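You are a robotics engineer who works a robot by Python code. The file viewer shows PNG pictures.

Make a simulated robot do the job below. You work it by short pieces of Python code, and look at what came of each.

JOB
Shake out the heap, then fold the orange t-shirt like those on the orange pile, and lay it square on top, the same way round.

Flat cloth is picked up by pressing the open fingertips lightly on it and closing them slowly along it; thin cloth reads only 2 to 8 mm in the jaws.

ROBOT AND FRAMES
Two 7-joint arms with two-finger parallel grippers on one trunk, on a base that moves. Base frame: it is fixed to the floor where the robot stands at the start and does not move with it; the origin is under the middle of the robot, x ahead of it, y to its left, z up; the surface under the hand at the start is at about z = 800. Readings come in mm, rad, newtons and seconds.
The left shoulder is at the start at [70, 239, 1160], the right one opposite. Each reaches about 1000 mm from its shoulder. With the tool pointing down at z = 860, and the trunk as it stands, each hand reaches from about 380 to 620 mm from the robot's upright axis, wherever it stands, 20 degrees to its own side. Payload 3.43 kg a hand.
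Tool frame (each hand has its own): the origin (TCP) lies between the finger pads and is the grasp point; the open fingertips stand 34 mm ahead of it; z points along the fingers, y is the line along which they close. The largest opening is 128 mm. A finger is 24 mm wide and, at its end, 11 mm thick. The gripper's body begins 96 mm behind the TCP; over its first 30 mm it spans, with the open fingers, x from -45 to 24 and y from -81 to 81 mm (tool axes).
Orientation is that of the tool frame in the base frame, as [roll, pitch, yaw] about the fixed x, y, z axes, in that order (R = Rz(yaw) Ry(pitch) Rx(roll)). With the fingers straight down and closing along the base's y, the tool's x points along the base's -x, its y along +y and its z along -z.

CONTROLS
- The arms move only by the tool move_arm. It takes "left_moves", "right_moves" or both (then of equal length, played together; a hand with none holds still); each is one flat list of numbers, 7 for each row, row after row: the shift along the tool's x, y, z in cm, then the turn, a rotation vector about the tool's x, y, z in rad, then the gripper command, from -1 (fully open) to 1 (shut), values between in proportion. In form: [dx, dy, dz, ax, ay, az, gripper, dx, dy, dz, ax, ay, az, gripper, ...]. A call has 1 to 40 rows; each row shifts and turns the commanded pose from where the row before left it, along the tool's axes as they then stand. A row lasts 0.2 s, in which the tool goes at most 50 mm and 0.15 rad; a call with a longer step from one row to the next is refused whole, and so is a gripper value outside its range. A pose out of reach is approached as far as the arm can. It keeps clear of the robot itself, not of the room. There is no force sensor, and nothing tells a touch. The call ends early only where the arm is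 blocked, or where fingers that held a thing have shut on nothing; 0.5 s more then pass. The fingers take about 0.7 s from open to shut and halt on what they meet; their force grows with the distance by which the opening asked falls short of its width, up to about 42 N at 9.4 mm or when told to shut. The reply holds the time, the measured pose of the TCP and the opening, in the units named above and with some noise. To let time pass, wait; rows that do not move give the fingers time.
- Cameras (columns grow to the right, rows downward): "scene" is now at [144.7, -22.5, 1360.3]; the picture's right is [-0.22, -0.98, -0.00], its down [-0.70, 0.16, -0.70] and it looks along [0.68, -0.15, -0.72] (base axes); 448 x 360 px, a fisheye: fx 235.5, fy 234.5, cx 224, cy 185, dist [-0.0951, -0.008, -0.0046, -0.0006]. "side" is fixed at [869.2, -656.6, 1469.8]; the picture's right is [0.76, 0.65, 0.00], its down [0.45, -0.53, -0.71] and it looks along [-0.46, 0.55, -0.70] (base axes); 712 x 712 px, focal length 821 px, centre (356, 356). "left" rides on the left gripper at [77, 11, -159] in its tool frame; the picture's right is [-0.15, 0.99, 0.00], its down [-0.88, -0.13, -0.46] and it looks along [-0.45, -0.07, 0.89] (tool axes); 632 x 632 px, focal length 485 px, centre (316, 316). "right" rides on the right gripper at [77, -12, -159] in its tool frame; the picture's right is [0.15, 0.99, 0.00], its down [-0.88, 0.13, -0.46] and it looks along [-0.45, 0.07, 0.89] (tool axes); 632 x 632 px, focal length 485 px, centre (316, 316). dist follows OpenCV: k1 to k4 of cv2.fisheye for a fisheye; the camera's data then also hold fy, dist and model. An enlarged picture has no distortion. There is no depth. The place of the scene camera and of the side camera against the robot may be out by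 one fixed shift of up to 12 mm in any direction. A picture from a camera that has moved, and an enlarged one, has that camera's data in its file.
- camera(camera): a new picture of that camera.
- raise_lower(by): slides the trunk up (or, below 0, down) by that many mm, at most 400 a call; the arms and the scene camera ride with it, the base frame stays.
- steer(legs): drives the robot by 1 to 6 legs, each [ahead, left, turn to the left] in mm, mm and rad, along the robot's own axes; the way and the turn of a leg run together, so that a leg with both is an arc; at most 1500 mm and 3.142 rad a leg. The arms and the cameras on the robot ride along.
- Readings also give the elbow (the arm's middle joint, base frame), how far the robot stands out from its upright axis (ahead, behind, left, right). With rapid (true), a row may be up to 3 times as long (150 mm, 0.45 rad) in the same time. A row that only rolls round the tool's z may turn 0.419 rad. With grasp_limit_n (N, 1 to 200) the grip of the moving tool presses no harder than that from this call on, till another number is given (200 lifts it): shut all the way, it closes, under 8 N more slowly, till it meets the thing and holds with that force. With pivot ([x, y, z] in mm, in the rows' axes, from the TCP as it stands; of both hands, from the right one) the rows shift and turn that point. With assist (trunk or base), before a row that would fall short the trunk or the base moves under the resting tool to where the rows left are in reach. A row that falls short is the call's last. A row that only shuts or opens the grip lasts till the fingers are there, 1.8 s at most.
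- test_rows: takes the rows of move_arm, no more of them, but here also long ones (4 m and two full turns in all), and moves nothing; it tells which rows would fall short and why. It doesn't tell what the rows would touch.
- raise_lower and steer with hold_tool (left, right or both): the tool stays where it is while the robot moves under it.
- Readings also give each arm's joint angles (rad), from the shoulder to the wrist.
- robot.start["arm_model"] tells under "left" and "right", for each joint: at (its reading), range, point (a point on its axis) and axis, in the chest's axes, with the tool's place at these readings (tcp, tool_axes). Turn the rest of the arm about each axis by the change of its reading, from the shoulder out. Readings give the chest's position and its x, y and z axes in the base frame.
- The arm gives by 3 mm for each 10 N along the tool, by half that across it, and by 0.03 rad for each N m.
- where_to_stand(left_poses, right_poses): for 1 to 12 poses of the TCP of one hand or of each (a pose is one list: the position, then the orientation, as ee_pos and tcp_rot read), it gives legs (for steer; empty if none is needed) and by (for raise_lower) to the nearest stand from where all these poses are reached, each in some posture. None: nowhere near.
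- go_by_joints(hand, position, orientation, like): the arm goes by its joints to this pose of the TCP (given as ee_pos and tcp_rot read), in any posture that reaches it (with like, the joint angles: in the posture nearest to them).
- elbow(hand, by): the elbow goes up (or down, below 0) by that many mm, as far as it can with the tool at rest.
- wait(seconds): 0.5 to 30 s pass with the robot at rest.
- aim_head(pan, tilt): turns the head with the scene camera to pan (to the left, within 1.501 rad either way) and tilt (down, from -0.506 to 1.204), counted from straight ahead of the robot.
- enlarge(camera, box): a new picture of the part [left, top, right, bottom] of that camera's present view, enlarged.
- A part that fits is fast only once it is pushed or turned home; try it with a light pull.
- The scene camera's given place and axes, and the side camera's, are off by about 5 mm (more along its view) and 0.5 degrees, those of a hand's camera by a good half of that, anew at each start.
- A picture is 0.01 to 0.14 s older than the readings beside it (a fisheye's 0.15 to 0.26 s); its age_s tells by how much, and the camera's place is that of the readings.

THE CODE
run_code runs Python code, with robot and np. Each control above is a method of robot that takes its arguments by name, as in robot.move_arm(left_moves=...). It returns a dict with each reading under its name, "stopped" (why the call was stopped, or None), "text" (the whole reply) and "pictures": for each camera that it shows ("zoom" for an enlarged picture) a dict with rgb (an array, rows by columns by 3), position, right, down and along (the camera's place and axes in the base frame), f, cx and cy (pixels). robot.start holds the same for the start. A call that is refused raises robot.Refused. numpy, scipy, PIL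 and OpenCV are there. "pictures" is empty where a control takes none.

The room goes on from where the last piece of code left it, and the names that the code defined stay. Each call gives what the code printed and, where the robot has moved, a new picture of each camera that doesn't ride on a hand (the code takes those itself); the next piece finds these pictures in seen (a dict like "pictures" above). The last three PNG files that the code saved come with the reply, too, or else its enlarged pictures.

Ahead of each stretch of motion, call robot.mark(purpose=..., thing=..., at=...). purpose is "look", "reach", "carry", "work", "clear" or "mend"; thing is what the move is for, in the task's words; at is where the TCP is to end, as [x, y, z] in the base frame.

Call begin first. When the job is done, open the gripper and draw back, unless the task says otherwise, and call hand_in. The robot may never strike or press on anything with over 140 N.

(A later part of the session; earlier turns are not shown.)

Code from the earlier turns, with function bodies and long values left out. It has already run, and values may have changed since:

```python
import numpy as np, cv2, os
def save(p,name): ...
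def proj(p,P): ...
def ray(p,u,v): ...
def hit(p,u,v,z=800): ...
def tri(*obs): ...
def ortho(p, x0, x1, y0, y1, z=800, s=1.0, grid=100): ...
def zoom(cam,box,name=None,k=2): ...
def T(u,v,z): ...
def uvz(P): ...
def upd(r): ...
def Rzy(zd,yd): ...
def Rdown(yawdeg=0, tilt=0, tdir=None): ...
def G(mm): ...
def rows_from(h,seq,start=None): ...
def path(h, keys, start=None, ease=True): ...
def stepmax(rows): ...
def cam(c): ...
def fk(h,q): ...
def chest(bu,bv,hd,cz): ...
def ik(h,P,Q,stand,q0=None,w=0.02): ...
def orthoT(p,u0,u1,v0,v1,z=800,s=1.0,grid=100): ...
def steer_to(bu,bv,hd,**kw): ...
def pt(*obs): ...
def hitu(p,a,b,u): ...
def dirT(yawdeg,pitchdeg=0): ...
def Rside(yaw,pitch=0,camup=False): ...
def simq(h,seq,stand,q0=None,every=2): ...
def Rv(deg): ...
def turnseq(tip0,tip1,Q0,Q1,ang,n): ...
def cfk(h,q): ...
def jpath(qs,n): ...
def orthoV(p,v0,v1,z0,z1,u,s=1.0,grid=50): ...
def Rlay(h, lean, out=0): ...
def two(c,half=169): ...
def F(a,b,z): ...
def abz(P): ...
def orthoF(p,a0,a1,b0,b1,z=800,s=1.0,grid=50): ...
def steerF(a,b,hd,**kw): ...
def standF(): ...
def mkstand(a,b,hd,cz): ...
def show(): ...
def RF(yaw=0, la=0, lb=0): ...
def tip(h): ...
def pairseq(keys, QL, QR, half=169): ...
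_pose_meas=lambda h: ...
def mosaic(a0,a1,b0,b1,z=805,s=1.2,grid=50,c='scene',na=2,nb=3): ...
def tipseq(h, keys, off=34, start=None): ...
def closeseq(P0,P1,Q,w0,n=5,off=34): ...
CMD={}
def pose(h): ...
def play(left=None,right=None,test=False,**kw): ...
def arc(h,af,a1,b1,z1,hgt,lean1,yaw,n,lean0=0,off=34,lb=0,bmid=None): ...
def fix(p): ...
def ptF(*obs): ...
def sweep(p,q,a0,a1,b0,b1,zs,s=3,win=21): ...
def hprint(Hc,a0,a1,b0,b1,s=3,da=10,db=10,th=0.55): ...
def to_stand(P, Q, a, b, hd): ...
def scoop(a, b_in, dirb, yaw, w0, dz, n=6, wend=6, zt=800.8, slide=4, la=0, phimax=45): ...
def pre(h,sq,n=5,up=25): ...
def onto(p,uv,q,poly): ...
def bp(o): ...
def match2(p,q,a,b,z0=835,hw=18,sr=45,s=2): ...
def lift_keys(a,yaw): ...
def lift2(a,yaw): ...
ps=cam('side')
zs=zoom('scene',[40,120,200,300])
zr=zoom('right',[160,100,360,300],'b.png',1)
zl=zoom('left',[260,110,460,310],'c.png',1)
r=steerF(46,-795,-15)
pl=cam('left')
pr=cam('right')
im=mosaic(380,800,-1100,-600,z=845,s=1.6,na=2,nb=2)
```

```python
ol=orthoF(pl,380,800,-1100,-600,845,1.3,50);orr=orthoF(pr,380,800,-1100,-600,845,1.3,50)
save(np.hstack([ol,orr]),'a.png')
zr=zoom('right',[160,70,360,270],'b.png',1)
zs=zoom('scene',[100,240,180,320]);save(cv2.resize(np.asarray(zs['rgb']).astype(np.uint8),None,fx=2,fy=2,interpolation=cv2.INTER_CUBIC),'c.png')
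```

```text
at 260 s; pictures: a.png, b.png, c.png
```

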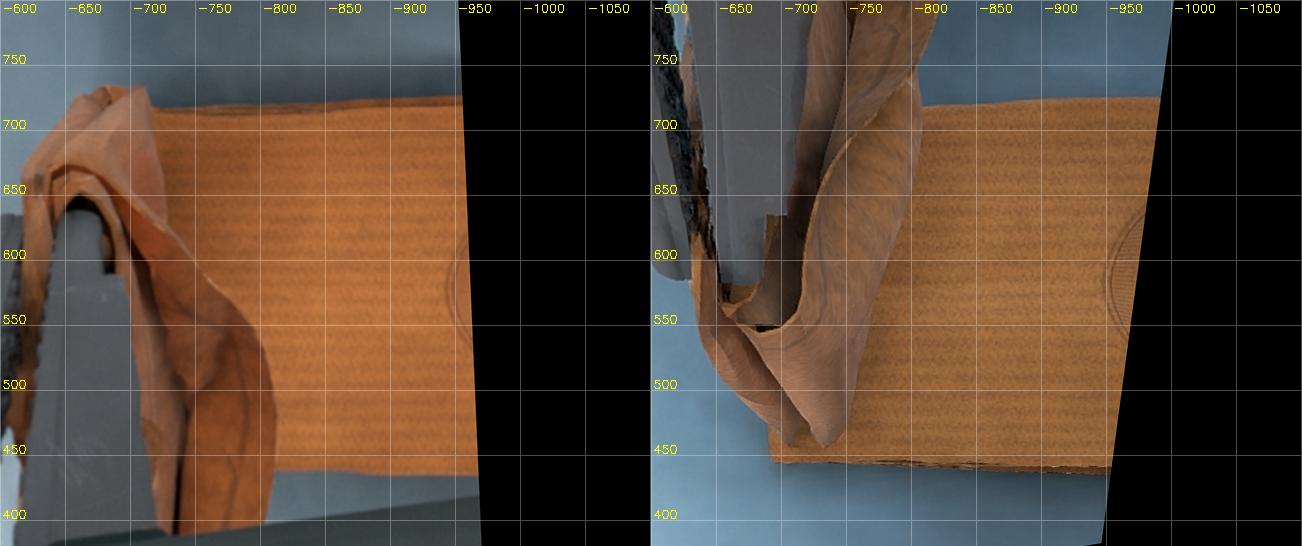

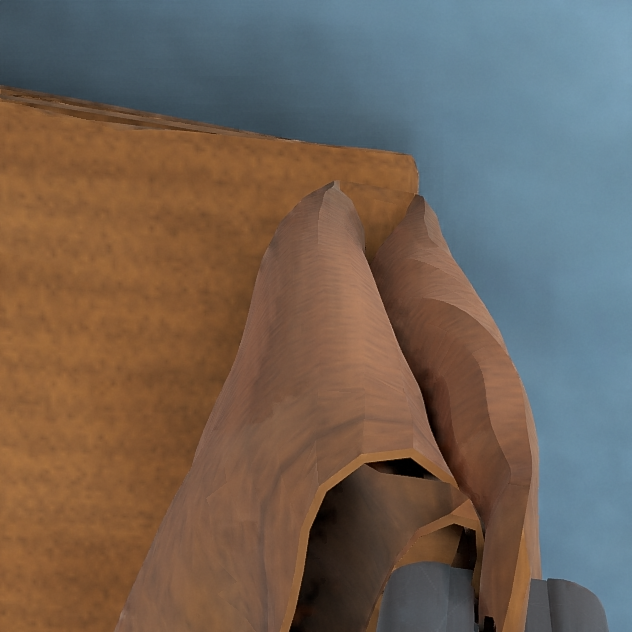

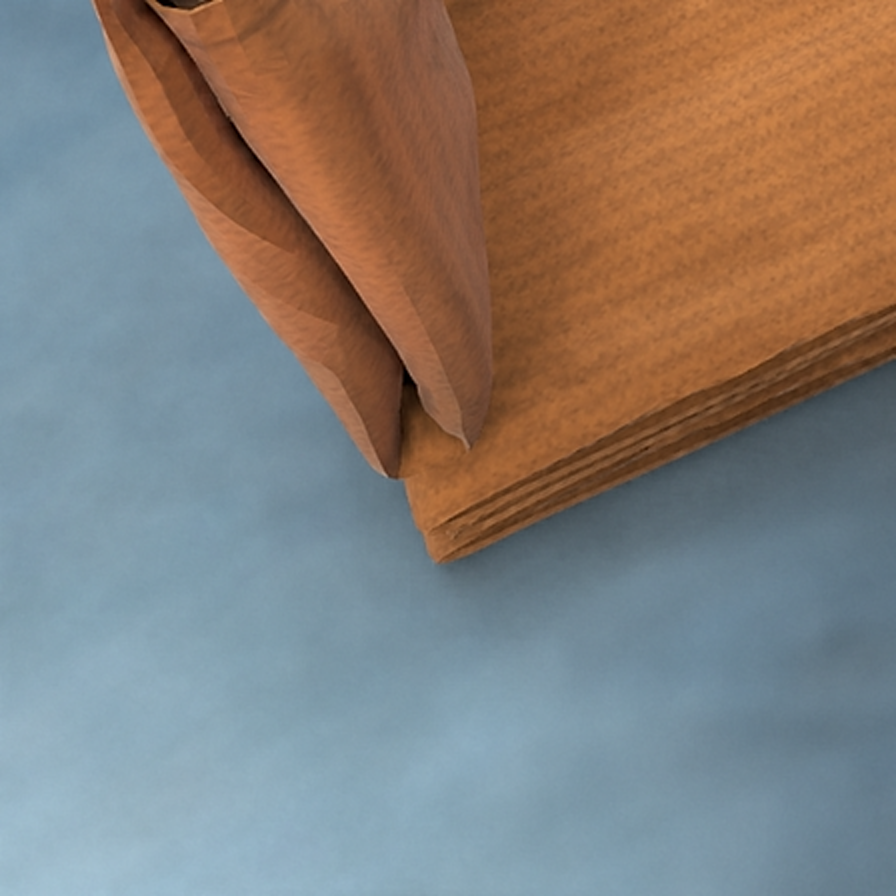

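```python
L=tipseq('left',[(4,(683,-714,1146),RF(180,5,14),None)]);Rr=tipseq('right',[(4,(475,-714,1157),RF(0,-2,14),None)])
r=play(L,Rr,test=True)
if 'every row is in reach' in r['text']:
    robot.mark(purpose='carry',thing='folded orange t-shirt onto the pile',at=[float(x) for x in F(475,-1000,895)])
    play(L,Rr);show()
    pl=cam('left');pr=cam('right')
    ol=orthoF(pl,380,800,-900,-600,853,2,50);orr=orthoF(pr,380,800,-900,-600,853,2,50)
    save(np.hstack([ol,orr]),'a.png')
    zs=zoom('scene',[60,160,220,320]);save(cv2.resize(np.asarray(zs['rgb']).astype(np.uint8),None,fx=2,fy=2,interpolation=cv2.INTER_CUBIC),'c.png')
```

```text
{'left_moves': (np.float64(13.0), np.float64(0.021)), 'right_moves': (np.float64(10.7), np.float64(0.011))}
every row is in reach
left err [ 0.4  0.4 -1. ] 0.005
right err [ 1.5  2.1 -0.9] 0.004
left abz [ 680.  -722.2 1178.9] z [ 0.09  0.24 -0.97] x [ 1.   -0.02  0.08] open 6.7 elbow [ 563. -452. 1415.] q [ 1.94  0.65 -1.78  1.82 -1.41  1.74  1.37]
right abz [ 476.2 -722.2 1190. ] z [-0.03  0.24 -0.97] x [-1.   -0.01  0.03] open 4.6 elbow [  476. -1103.  1328.] q [ 1.64 -0.07 -1.27  1.83  1.72 -1.59  1.66]
base ab [  45. -801.] head -14.8 chest z 1289.8 t 262.1 stopped None
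at 263 s; pictures: scene, side, a.png, c.png
```

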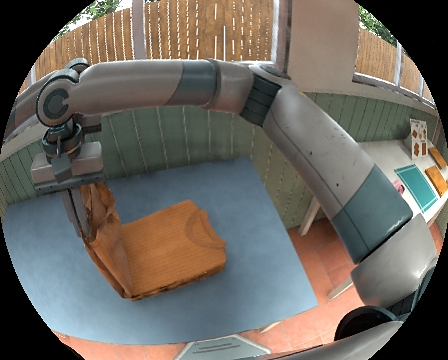

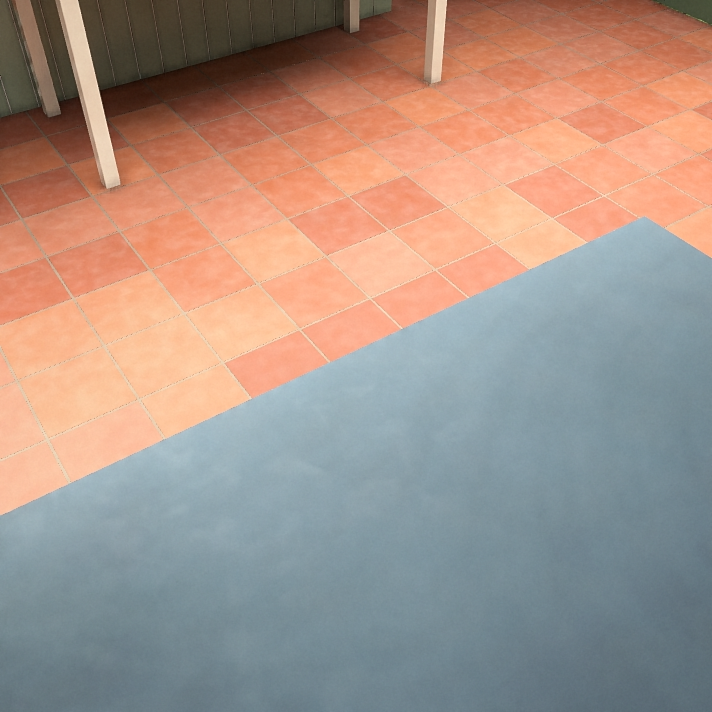

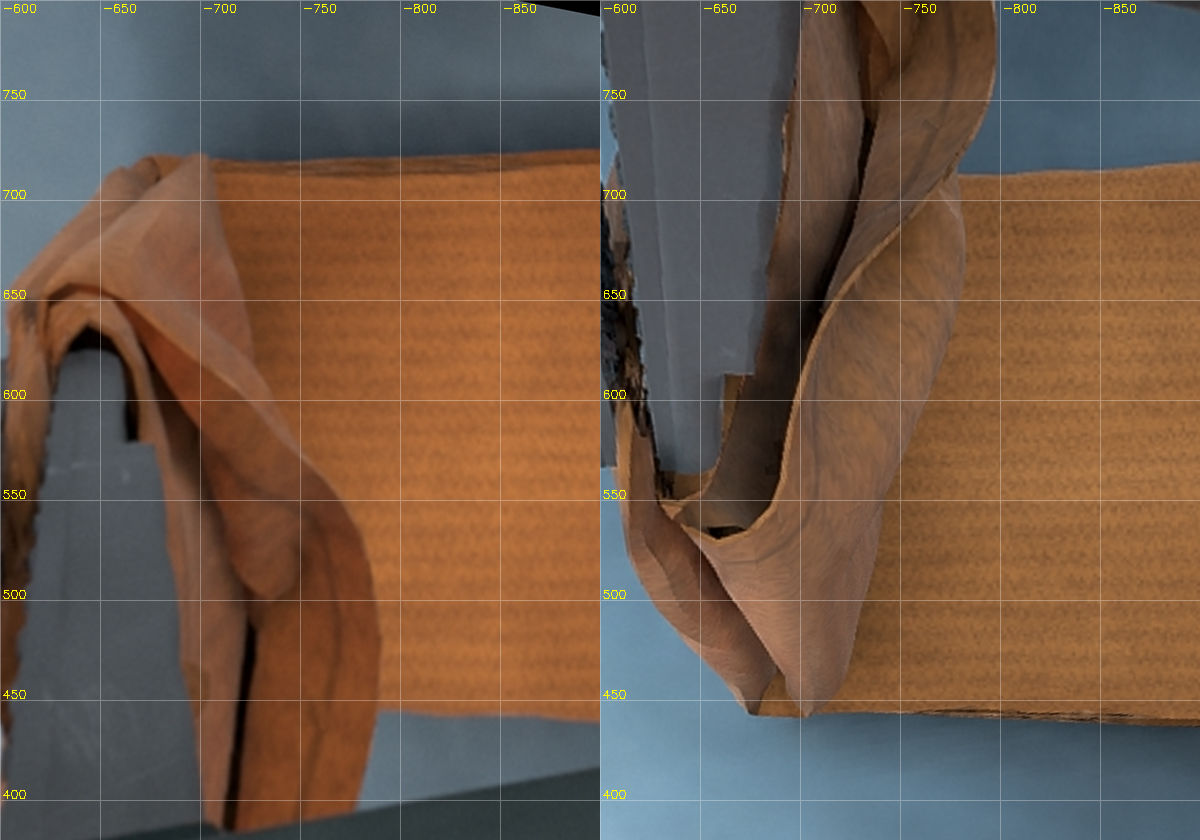

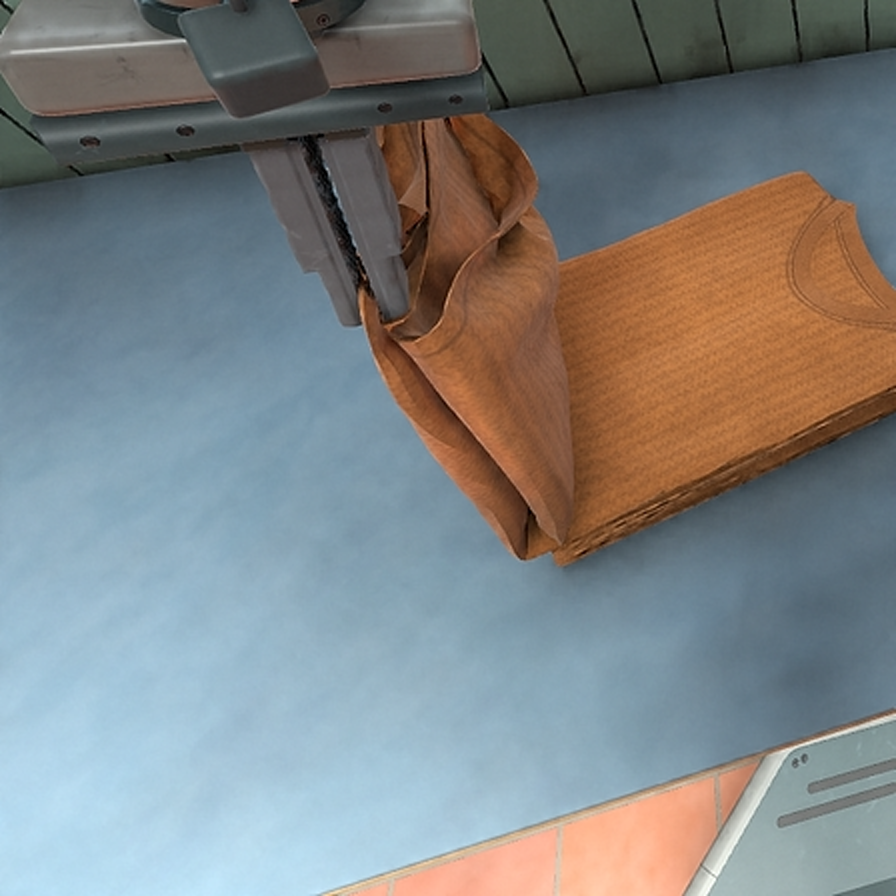

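```python
def layk(a,yaw,r0,ths,ns,dr,lbs,la):
    ks=[]
    for th,n,d,lb in zip(ths,ns,dr,lbs):
        t=np.radians(th);rr=r0-d
        ks.append((n,(a,-700-rr*np.sin(t),850+rr*np.cos(t)),RF(yaw,la,lb),None))
    return ks
ths=[10,25,40,55];ns=[3,4,4,4];dr=[12,18,18,16];lbs=[17,22,26,29]
kl=layk(683,180,296,ths,ns,dr,lbs,5);kr=layk(475,0,307,ths,ns,dr,lbs,-1)
print([np.round(k[1]) for k in kl],[np.round(k[1]) for k in kr])
L=tipseq('left',kl);Rr=tipseq('right',kr)
# test through to the end pose too
L2=tipseq('left',kl+[(5,(683,-968,930),RF(180,5,30),None),(5,(683,-980,866),RF(180,5,30),None),(5,(683,-1010,915),RF(180,5,30),None)]);R2=tipseq('right',kr+[(5,(475,-978,930),RF(0,0,30),None),(5,(475,-990,866),RF(0,0,30),None),(5,(475,-1020,915),RF(0,0,30),None)])
r=play(L2,R2,test=True)
simq('left',L2,standF(),every=5);simq('right',R2,standF(),every=5)
```

```text
[array([ 683., -749., 1130.]), array([ 683., -817., 1102.]), array([ 683., -879., 1063.]), array([ 683., -929., 1011.])] [array([ 475., -751., 1141.]), array([ 475., -822., 1112.]), array([ 475., -886., 1071.]), array([ 475., -938., 1017.])]
{'left_moves': (np.float64(20.2), np.float64(0.022)), 'right_moves': (np.float64(20.9), np.float64(0.022))}
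every row is in reach
l 0 [ 1.92  0.6  -1.79  1.76 -1.42  1.75  1.36] 0.0 0.0 [ 658. -322. 1413.]
l 5 [ 1.86  0.36 -1.82  1.6  -1.43  1.77  1.42] 0.0 0.0 [ 701. -416. 1402.]
l 10 [ 1.77  0.12 -1.87  1.35 -1.46  1.79  1.41] 0.0 0.0 [ 724. -518. 1368.]
l 15 [ 1.65 -0.08 -1.93  1.08 -1.51  1.78  1.35] 0.0 0.0 [ 724. -605. 1314.]
l 20 [ 1.5  -0.22 -1.99  0.82 -1.57  1.71  1.27] 0.0 0.0 [ 709. -661. 1250.]
l 25 [ 1.41 -0.31 -2.03  0.62 -1.6   1.67  1.19] 0.0 0.0 [ 691. -695. 1213.]
l 29 [ 1.35 -0.35 -1.61  0.52 -2.01  1.85  1.11] 0.4 0.0 [ 679. -715. 1205.]
r 0 [ 1.61 -0.02 -1.27  1.85  1.71 -1.58  1.63] 0.0 0.0 [ 719. -976. 1319.]
r 5 [ 1.49  0.23 -1.25  2.04  1.67 -1.51  1.55] 0.0 0.0 [  713. -1083.  1269.]
r 10 [ 1.34  0.48 -1.22  2.13  1.64 -1.44  1.36] 0.0 0.0 [  674. -1186.  1213.]
r 15 [ 1.18  0.66 -1.23  2.13  1.58 -1.34  1.13] 0.0 0.0 [  620. -1254.  1166.]
r 20 [ 1.03  0.74 -1.28  2.06  1.48 -1.24  0.95] 0.0 0.0 [  579. -1280.  1126.]
r 25 [ 0.97  0.76 -1.31  2.    1.45 -1.18  0.86] 0.0 0.0 [  564. -1285.  1110.]
r 29 [ 1.03  0.81 -1.27  2.04  1.54 -1.24  0.85] 0.0 0.0 [  561. -1304.  1137.]
at 263 s; pictures: scene, side
```

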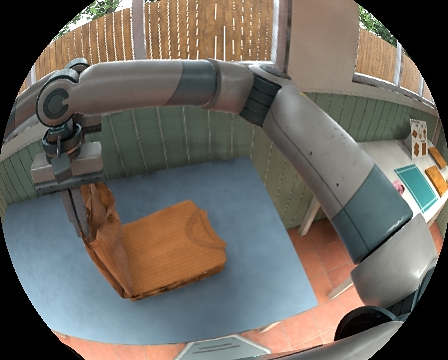

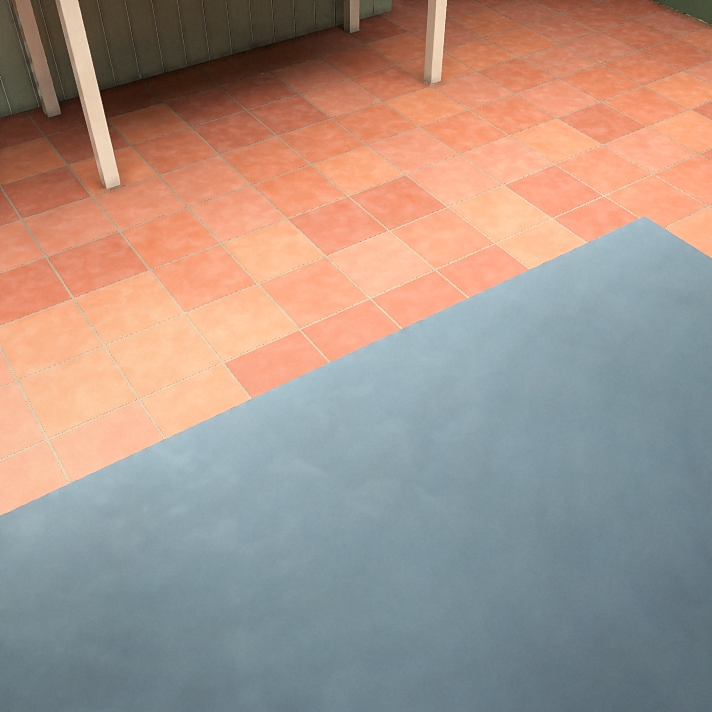

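```python
def handcam(h,P,R):
    p0,R0=_pose_meas(h);c=cam(h);q=dict(c);M=R@R0.T
    q['position']=P+M@(np.array(c['position'])-p0)
    for k in('right','down','along'): q[k]=M@np.array(c[k])
    return q
q=handcam('right',F(645,-246.8,1082.1),RF(0,0,21.6));print(abz(hit(q,353,143,820)).round(0),abz(hit(q,285,128,805)).round(0))
q=handcam('left',F(850,-246.9,1082),RF(180,5.2,21.6));print(abz(hit(q,280,148,820)).round(0),abz(hit(q,340,133,805)).round(0))
q=handcam('right',F(645,-351.9,920.6),RF(0,0,26));print(abz(hit(q,600,185,812)).round(0))
q=handcam('left',F(850.6,-349.9,920.5),RF(180,4,26));print(abz(hit(q,45,203,812)).round(0))
```

```text
[ 621. -111.  820.] [ 617. -170.  805.]
[ 894. -111.  820.] [ 899. -163.  805.]
[617. -51. 812.]
[879. -55. 812.]
at 263 s; pictures: none, as the robot has not moved
```

```python
def layk(a,yaw,dr,pts,la):
    ks=[]
    for n,x,h,lb in pts:
        r=np.hypot(x,h);s=(r+dr)/r
        ks.append((n,(a,-692-x*s,850+h*s),RF(yaw,la,lb),None))
    return ks
pts=[(3,55,276,17),(4,110,240,22),(4,165,196,26),(4,214,148,29)]
kl=layk(683,180,-5,pts,5);kr=layk(475,0,5,pts,-1)
print([np.round(k[1]) for k in kl],[np.round(k[1]) for k in kr])
L=tipseq('left',kl);Rr=tipseq('right',kr)
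play(L,Rr);show()
pl=cam('left');pr=cam('right');save(np.hstack([pl['rgb'],pr['rgb']]),'b.png')
zs=zoom('scene',[100,150,270,320]);save(cv2.resize(np.asarray(zs['rgb']).astype(np.uint8),None,fx=2,fy=2,interpolation=cv2.INTER_CUBIC),'c.png')
ol=orthoF(pl,380,800,-1100,-600,853,1.3,50);orr=orthoF(pr,380,800,-1100,-600,853,1.3,50)
save(np.hstack([ol,orr]),'a.png')
```

```text
[array([ 683., -746., 1121.]), array([ 683., -800., 1085.]), array([ 683., -854., 1042.]), array([ 683., -902.,  995.])] [array([ 475., -748., 1131.]), array([ 475., -804., 1095.]), array([ 475., -860., 1050.]), array([ 475., -910., 1001.])]
left err [-0.6 -0.2  0. ] 0.004
right err [ 1.6  1.7 -0.9] 0.004
left abz [ 680.  -918.3 1024.8] z [ 0.09  0.48 -0.87] x [ 1.   -0.04  0.08] open 6.7 elbow [ 585. -712. 1327.] q [ 1.68  0.04 -1.92  1.29 -1.51  1.76  1.44]
right abz [ 475.6 -926.6 1030.6] z [-0.02  0.48 -0.87] x [-1.   -0.01  0.02] open 4.6 elbow [  344. -1339.  1165.] q [ 1.21  0.56 -1.28  2.15  1.53 -1.34  1.25]
base ab [  45. -801.] head -14.8 chest z 1289.4 t 267.0 stopped None
at 267 s; pictures: scene, side, b.png, c.png, a.png
```

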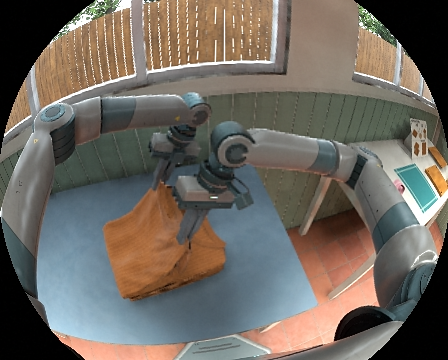

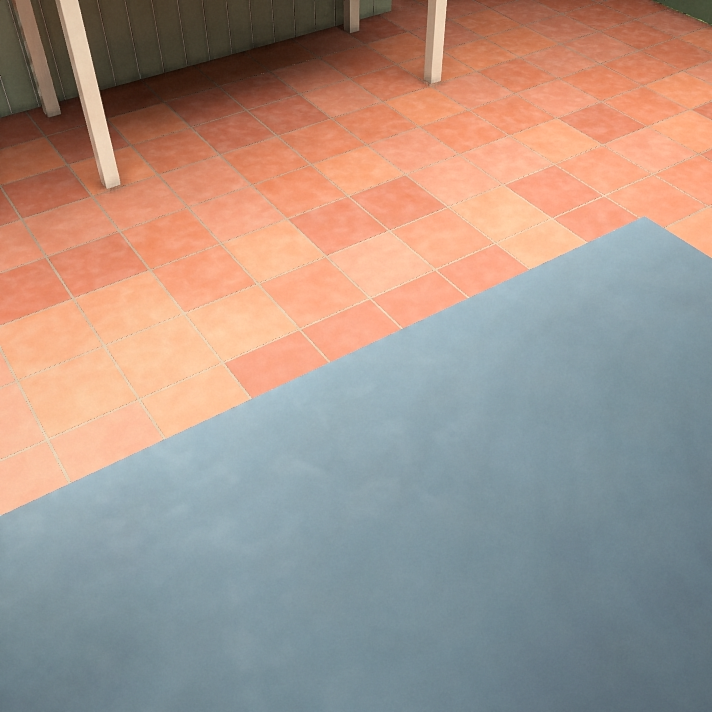

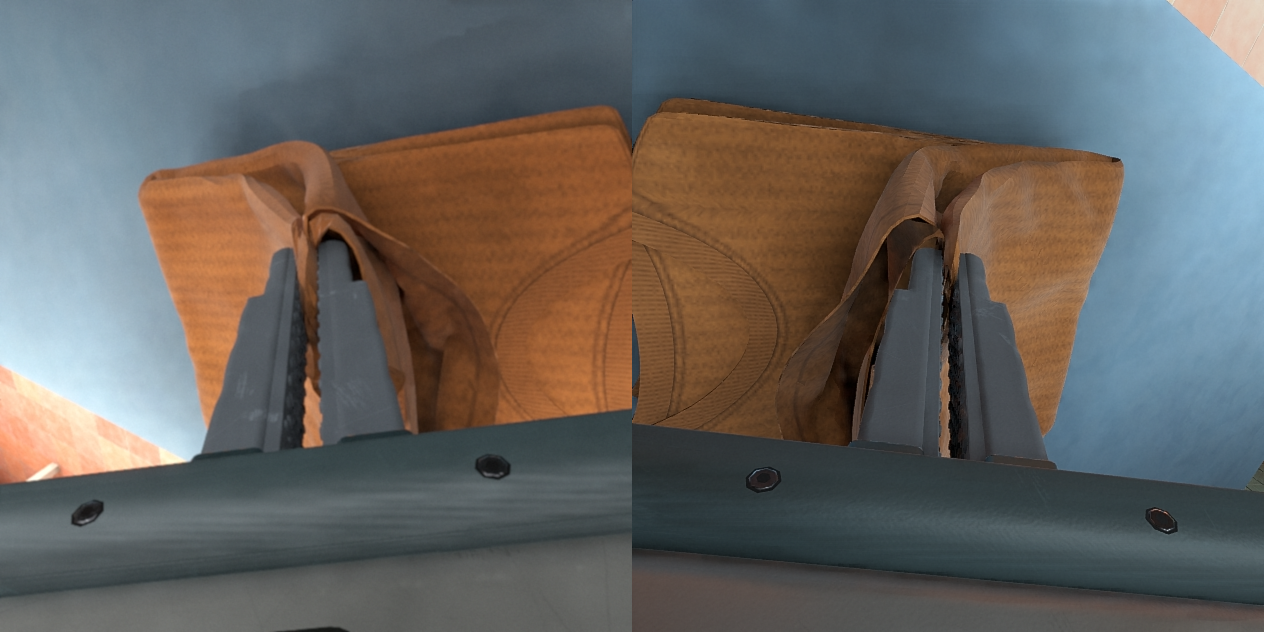

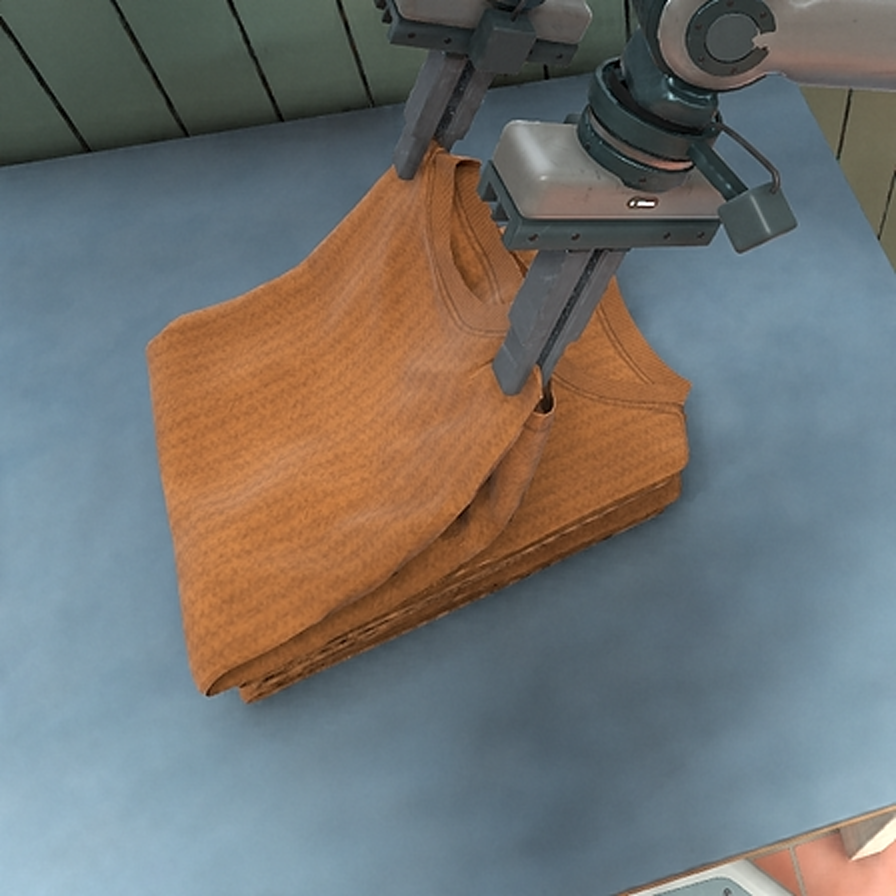

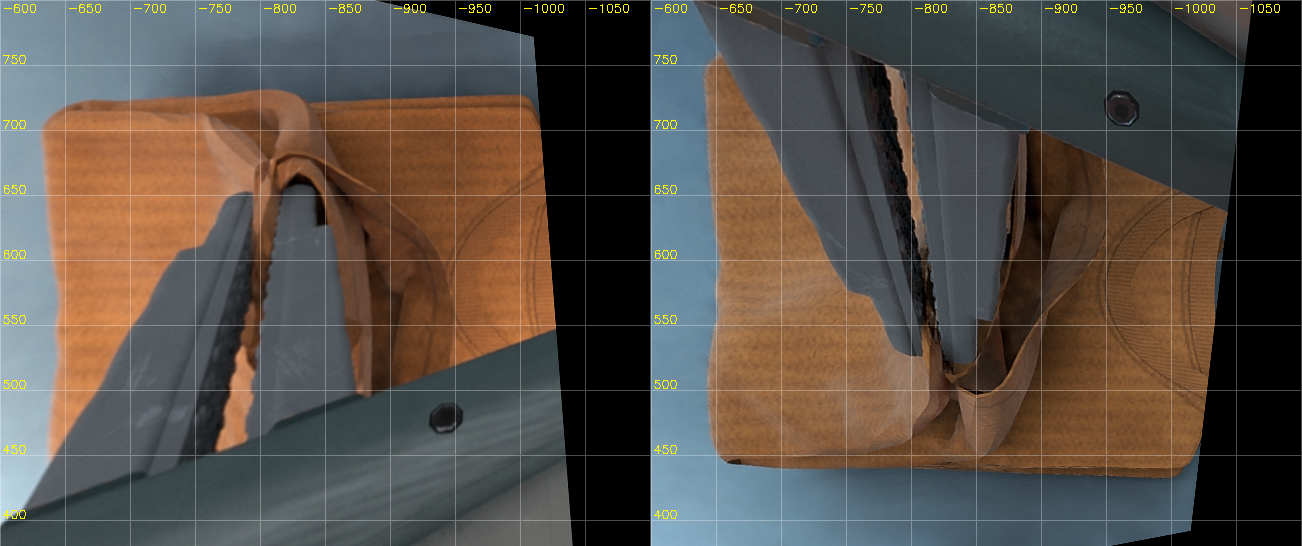

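```python
def views(box=[100,150,270,320],z=862):
    global pl,pr,zs
    pl=cam('left');pr=cam('right');save(np.hstack([pl['rgb'],pr['rgb']]),'b.png')
    zs=zoom('scene',box);save(cv2.resize(np.asarray(zs['rgb']).astype(np.uint8),None,fx=2,fy=2,interpolation=cv2.INTER_CUBIC),'c.png')
    ol=orthoF(pl,380,800,-1100,-600,z,1.3,50);orr=orthoF(pr,380,800,-1100,-600,z,1.3,50)
    save(np.hstack([ol,orr]),'a.png')
def fix(p):
    q=dict(p);q['position']=p['position']+F(-7,-11,0);return q
ptF((fix(zs),205/2,693/2),(pr,488,161))
ptF((fix(zs),148/2,346/2),(pl,139,192))
ptF((fix(zs),686/2,466/2),(pr,24,114))
print(abz(hit(fix(zs),247/2,702/2,803)),abz(hit(fix(zs),240/2,690/2,820)))
# hem edge middle
ptF((pl,500,400),(pr,147,400))
```

```text
abz [ 441. -680.  871.] [3.1 3.1]
abz [ 708. -676.  883.] [2.6 2.6]
abz [  441. -1012.   847.] [2.6 2.6]
[ 447.65798097 -685.29119089  803.        ] [ 450.26346576 -686.91845946  820.        ]
abz [ 586. -963.  924.] [0.4 0.4]
at 267 s; pictures: none, as the robot has not moved
```

```python
kl=[(3,(683,-942,966),RF(180,5,30),None),(4,(683,-970,908),RF(180,5,30),None)]
kr=[(3,(475,-950,970),RF(0,-1,30),None),(4,(475,-978,910),RF(0,-1,30),None)]
play(tipseq('left',kl),tipseq('right',kr));show()
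views(z=872)
```

```text
left err [-0.2 -0.1 -0.1] 0.001
right err [ 2.1  1.5 -0.3] 0.003
left abz [ 680.  -986.9  937.3] z [ 0.09  0.5  -0.86] x [ 1.   -0.04  0.08] open 6.7 elbow [ 547. -800. 1253.] q [ 1.51 -0.18 -1.98  0.91 -1.57  1.71  1.33]
right abz [ 475.6 -995.   939.4] z [-0.02  0.5  -0.87] x [-1.   -0.01  0.02] open 4.6 elbow [  276. -1378.  1125.] q [ 1.04  0.72 -1.31  2.07  1.47 -1.24  0.98]
base ab [  45. -801.] head -14.8 chest z 1289.4 t 269.2 stopped None
at 269 s; pictures: scene, side, b.png, c.png, a.png
```

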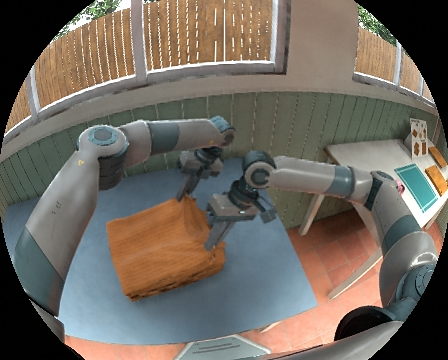

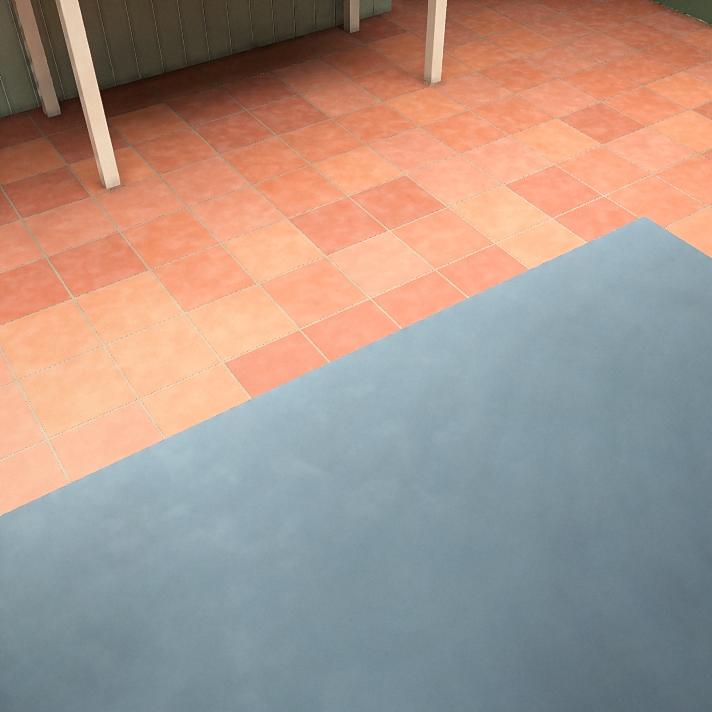

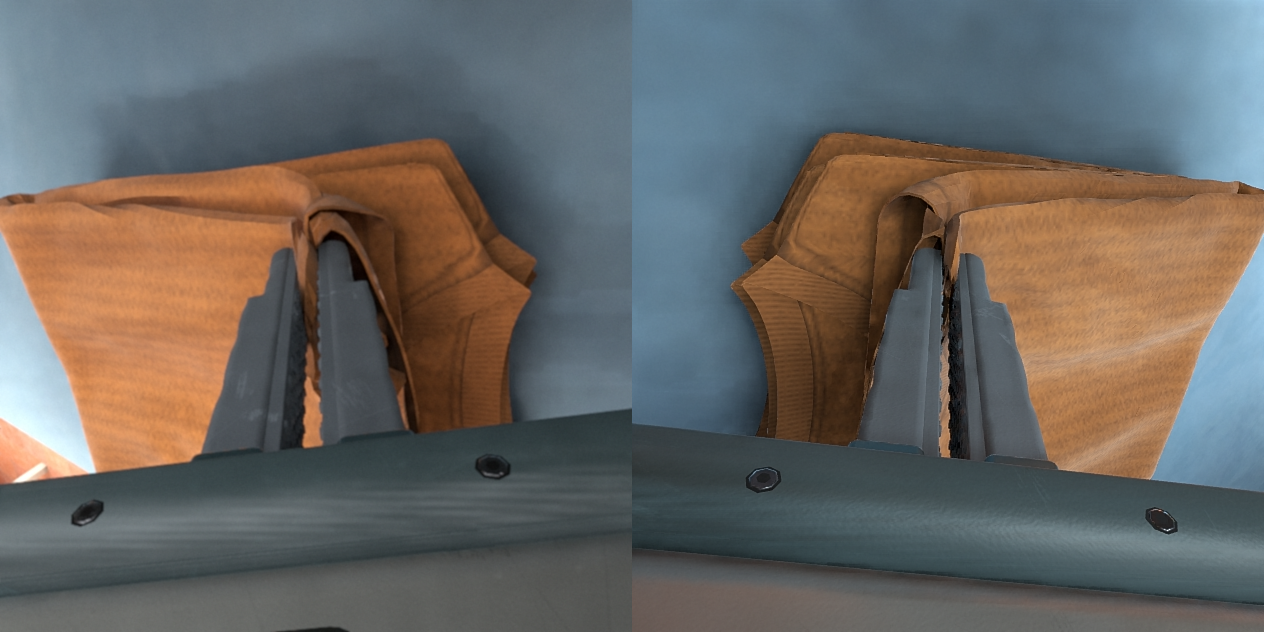

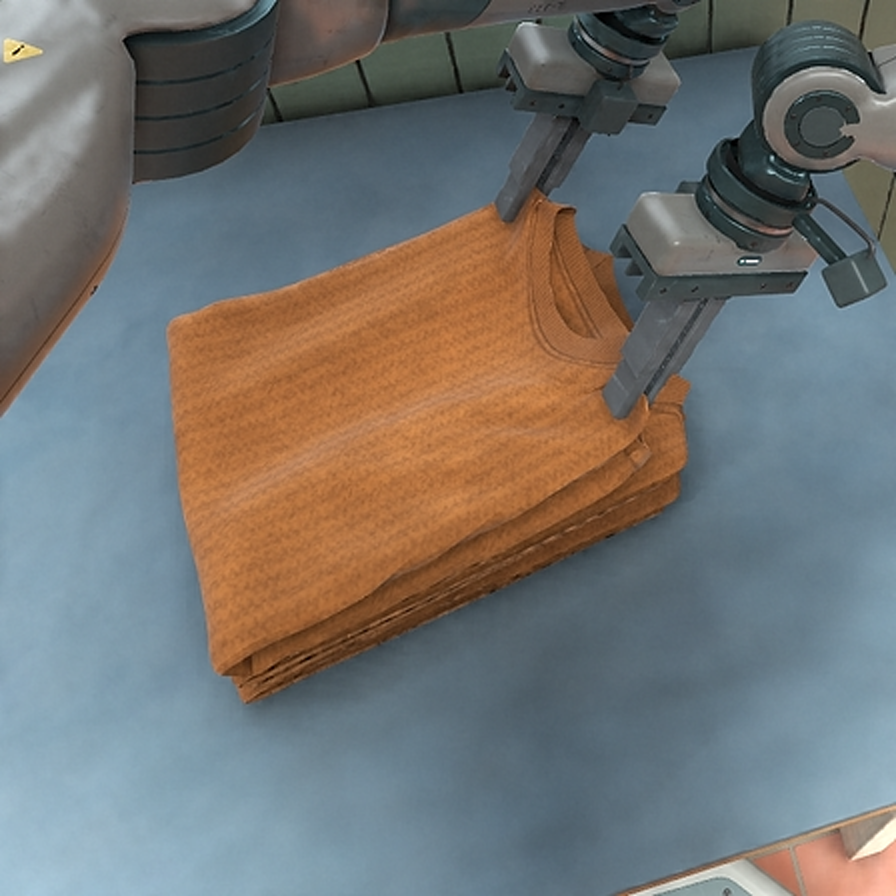

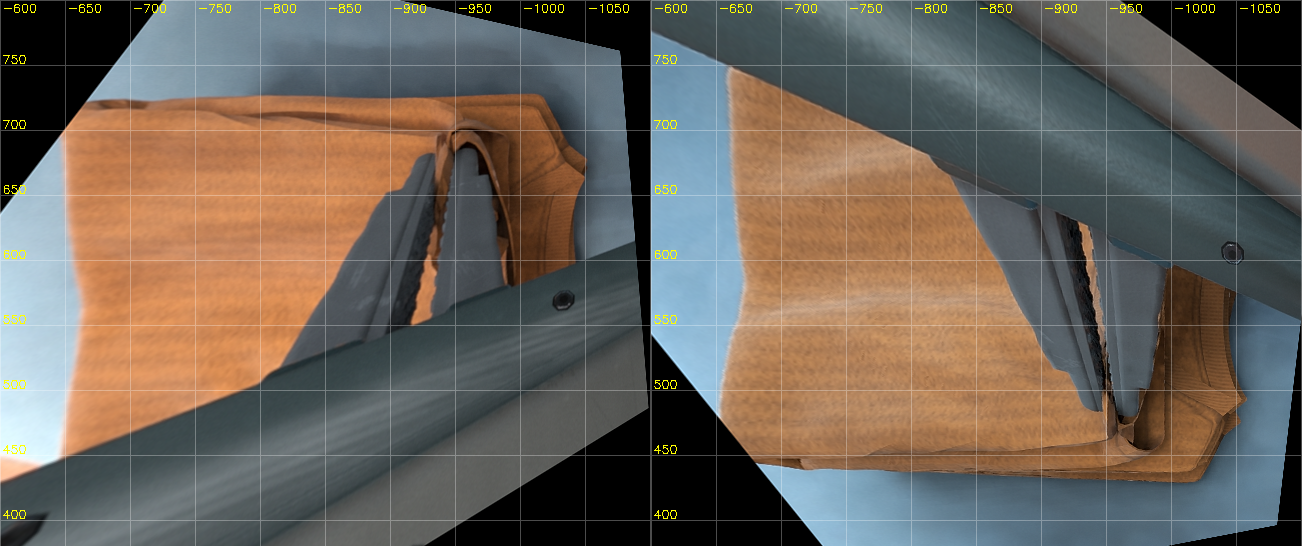

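```python
ptF((fix(zs),188/2,522/2),(pl,68,375),(pr,577,332))
for z in (865,875,885): print(z,abz(hit(fix(zs),214/2,668/2,z)).round(0),abz(hit(fix(zs),168/2,326/2,z)).round(0),abz(hit(pr,631,232,z)).round(0),abz(hit(pl,1,232,z)).round(0))
z1=zoom('scene',[118,262,158,302]);save(cv2.resize(np.asarray(z1['rgb']).astype(np.uint8),None,fx=2,fy=2,interpolation=cv2.INTER_CUBIC),'c.png')
save(mosaic(380,800,-1100,-600,z=872,s=1.6,na=2,nb=2),'a.png')
print(abz(z1['position']))
```

```text
abz [ 563. -680.  874.] [11.3  7.5  4.2]
865 [ 452. -687.  865.] [ 735. -689.  865.] [ 481. -638.  865.] [ 694. -632.  865.]
875 [ 447. -690.  875.] [ 726. -692.  875.] [ 477. -660.  875.] [ 696. -654.  875.]
885 [ 443. -693.  885.] [ 717. -695.  885.] [ 473. -681.  885.] [ 698. -675.  885.]
[ 181.13353385 -860.76934362 1490.3       ]
at 269 s; pictures: c.png, a.png
```

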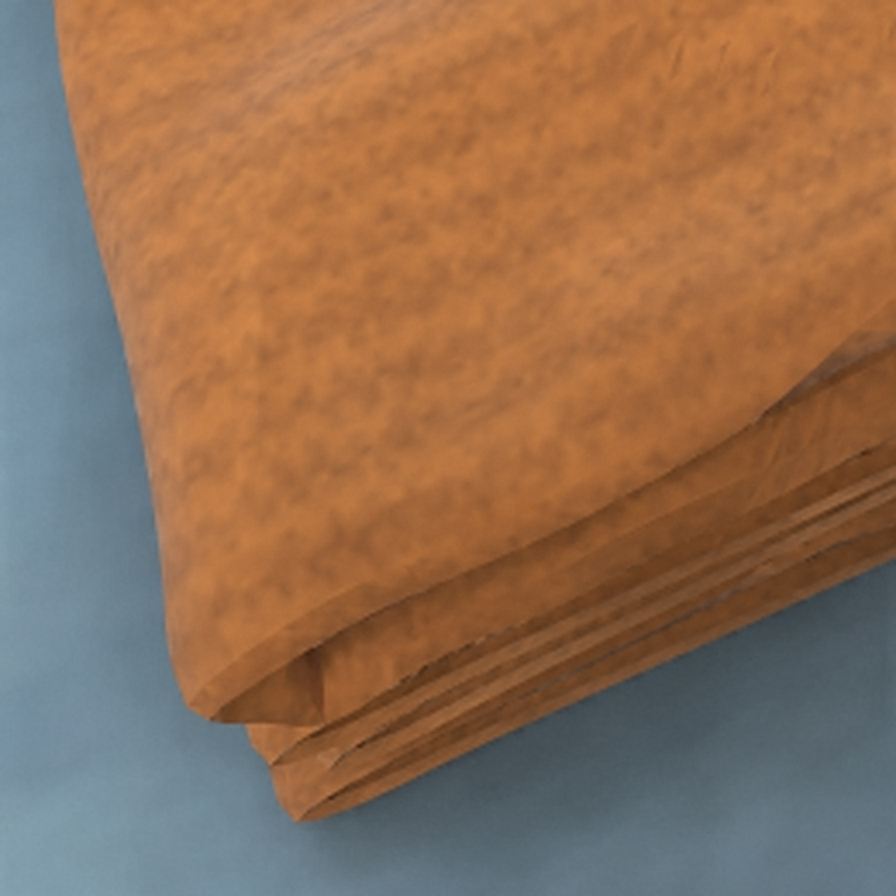

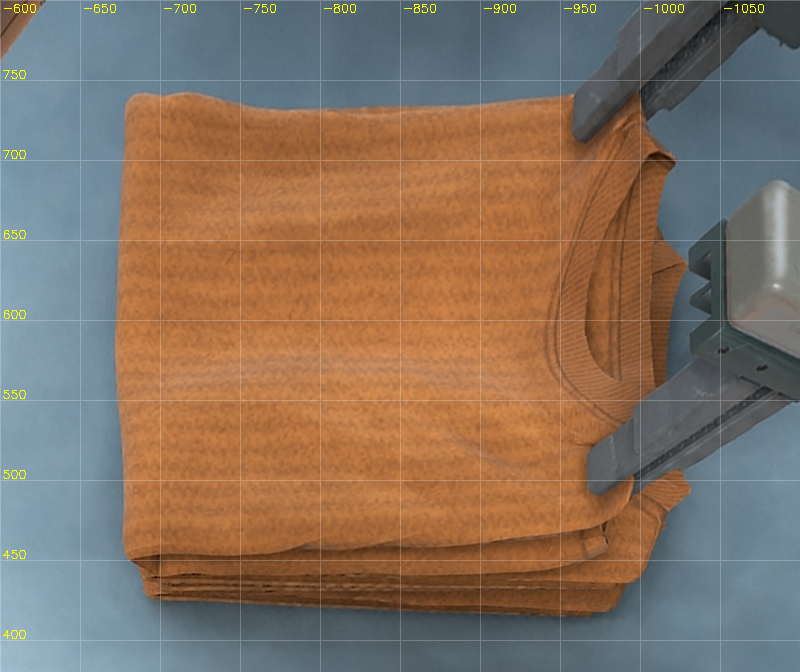

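```python
kl=[(4,(685,-976,868),RF(180,5,30),None)];kr=[(4,(472,-983,868),RF(0,-1,30),None)]
ol_=[(3,(685,-979,871),RF(180,5,30),G(28)),(4,(685,-1006,888),RF(180,6,27),G(34)),(4,(680,-1030,935),RF(180,8,18),G(40))]
or_=[(3,(472,-986,871),RF(0,-1,30),G(28)),(4,(472,-1013,888),RF(0,-1,27),G(34)),(4,(470,-1040,935),RF(0,0,18),G(40))]
L=tipseq('left',kl+ol_);Rr=tipseq('right',kr+or_)
r=play(L,Rr,test=True);simq('left',L,standF(),every=3)
if 'every row is in reach' in r['text']:
    play(tipseq('left',kl),tipseq('right',kr));show();views(z=872)
```

```text
{'left_moves': (np.float64(16.1), np.float64(0.04)), 'right_moves': (np.float64(16.4), np.float64(0.04))}
every row is in reach
l 0 [ 1.47 -0.23 -2.    0.78 -1.59  1.7   1.26] 0.0 0.0 [ 706. -666. 1238.]
l 3 [ 1.41 -0.28 -2.02  0.68 -1.61  1.67  1.22] 0.0 0.0 [ 696. -683. 1214.]
l 6 [ 1.42 -0.28 -2.02  0.66 -1.61  1.67  1.21] 0.0 0.0 [ 695. -686. 1215.]
l 9 [ 1.43 -0.3  -2.    0.65 -1.6   1.66  1.21] 0.0 0.0 [ 693. -694. 1223.]
l 12 [ 1.5  -0.26 -1.95  0.79 -1.59  1.62  1.29] 0.0 0.0 [ 704. -676. 1251.]
l 14 [ 1.55 -0.2  -1.91  0.92 -1.58  1.58  1.36] 0.0 0.0 [ 713. -653. 1273.]
left err [-0.3 -1.5  3.5] 0.004
right err [0.3 2.1 2.2] 0.005
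left abz [ 682.  -992.9  897.3] z [ 0.09  0.5  -0.86] x [ 1.   -0.04  0.08] open 7.4 elbow [ 532. -819. 1223.] q [ 1.44 -0.24 -2.01  0.77 -1.6   1.67  1.27]
right abz [  472.6 -1000.    897.4] z [-0.02  0.5  -0.87] x [-1.   -0.01  0.02] open 4.6 elbow [  263. -1378.  1109.] q [ 0.99  0.73 -1.35  2.03  1.44 -1.18  0.92]
base ab [  45. -801.] head -14.8 chest z 1289.3 t 270.6 stopped None
at 271 s; pictures: scene, side, b.png, c.png, a.png
```

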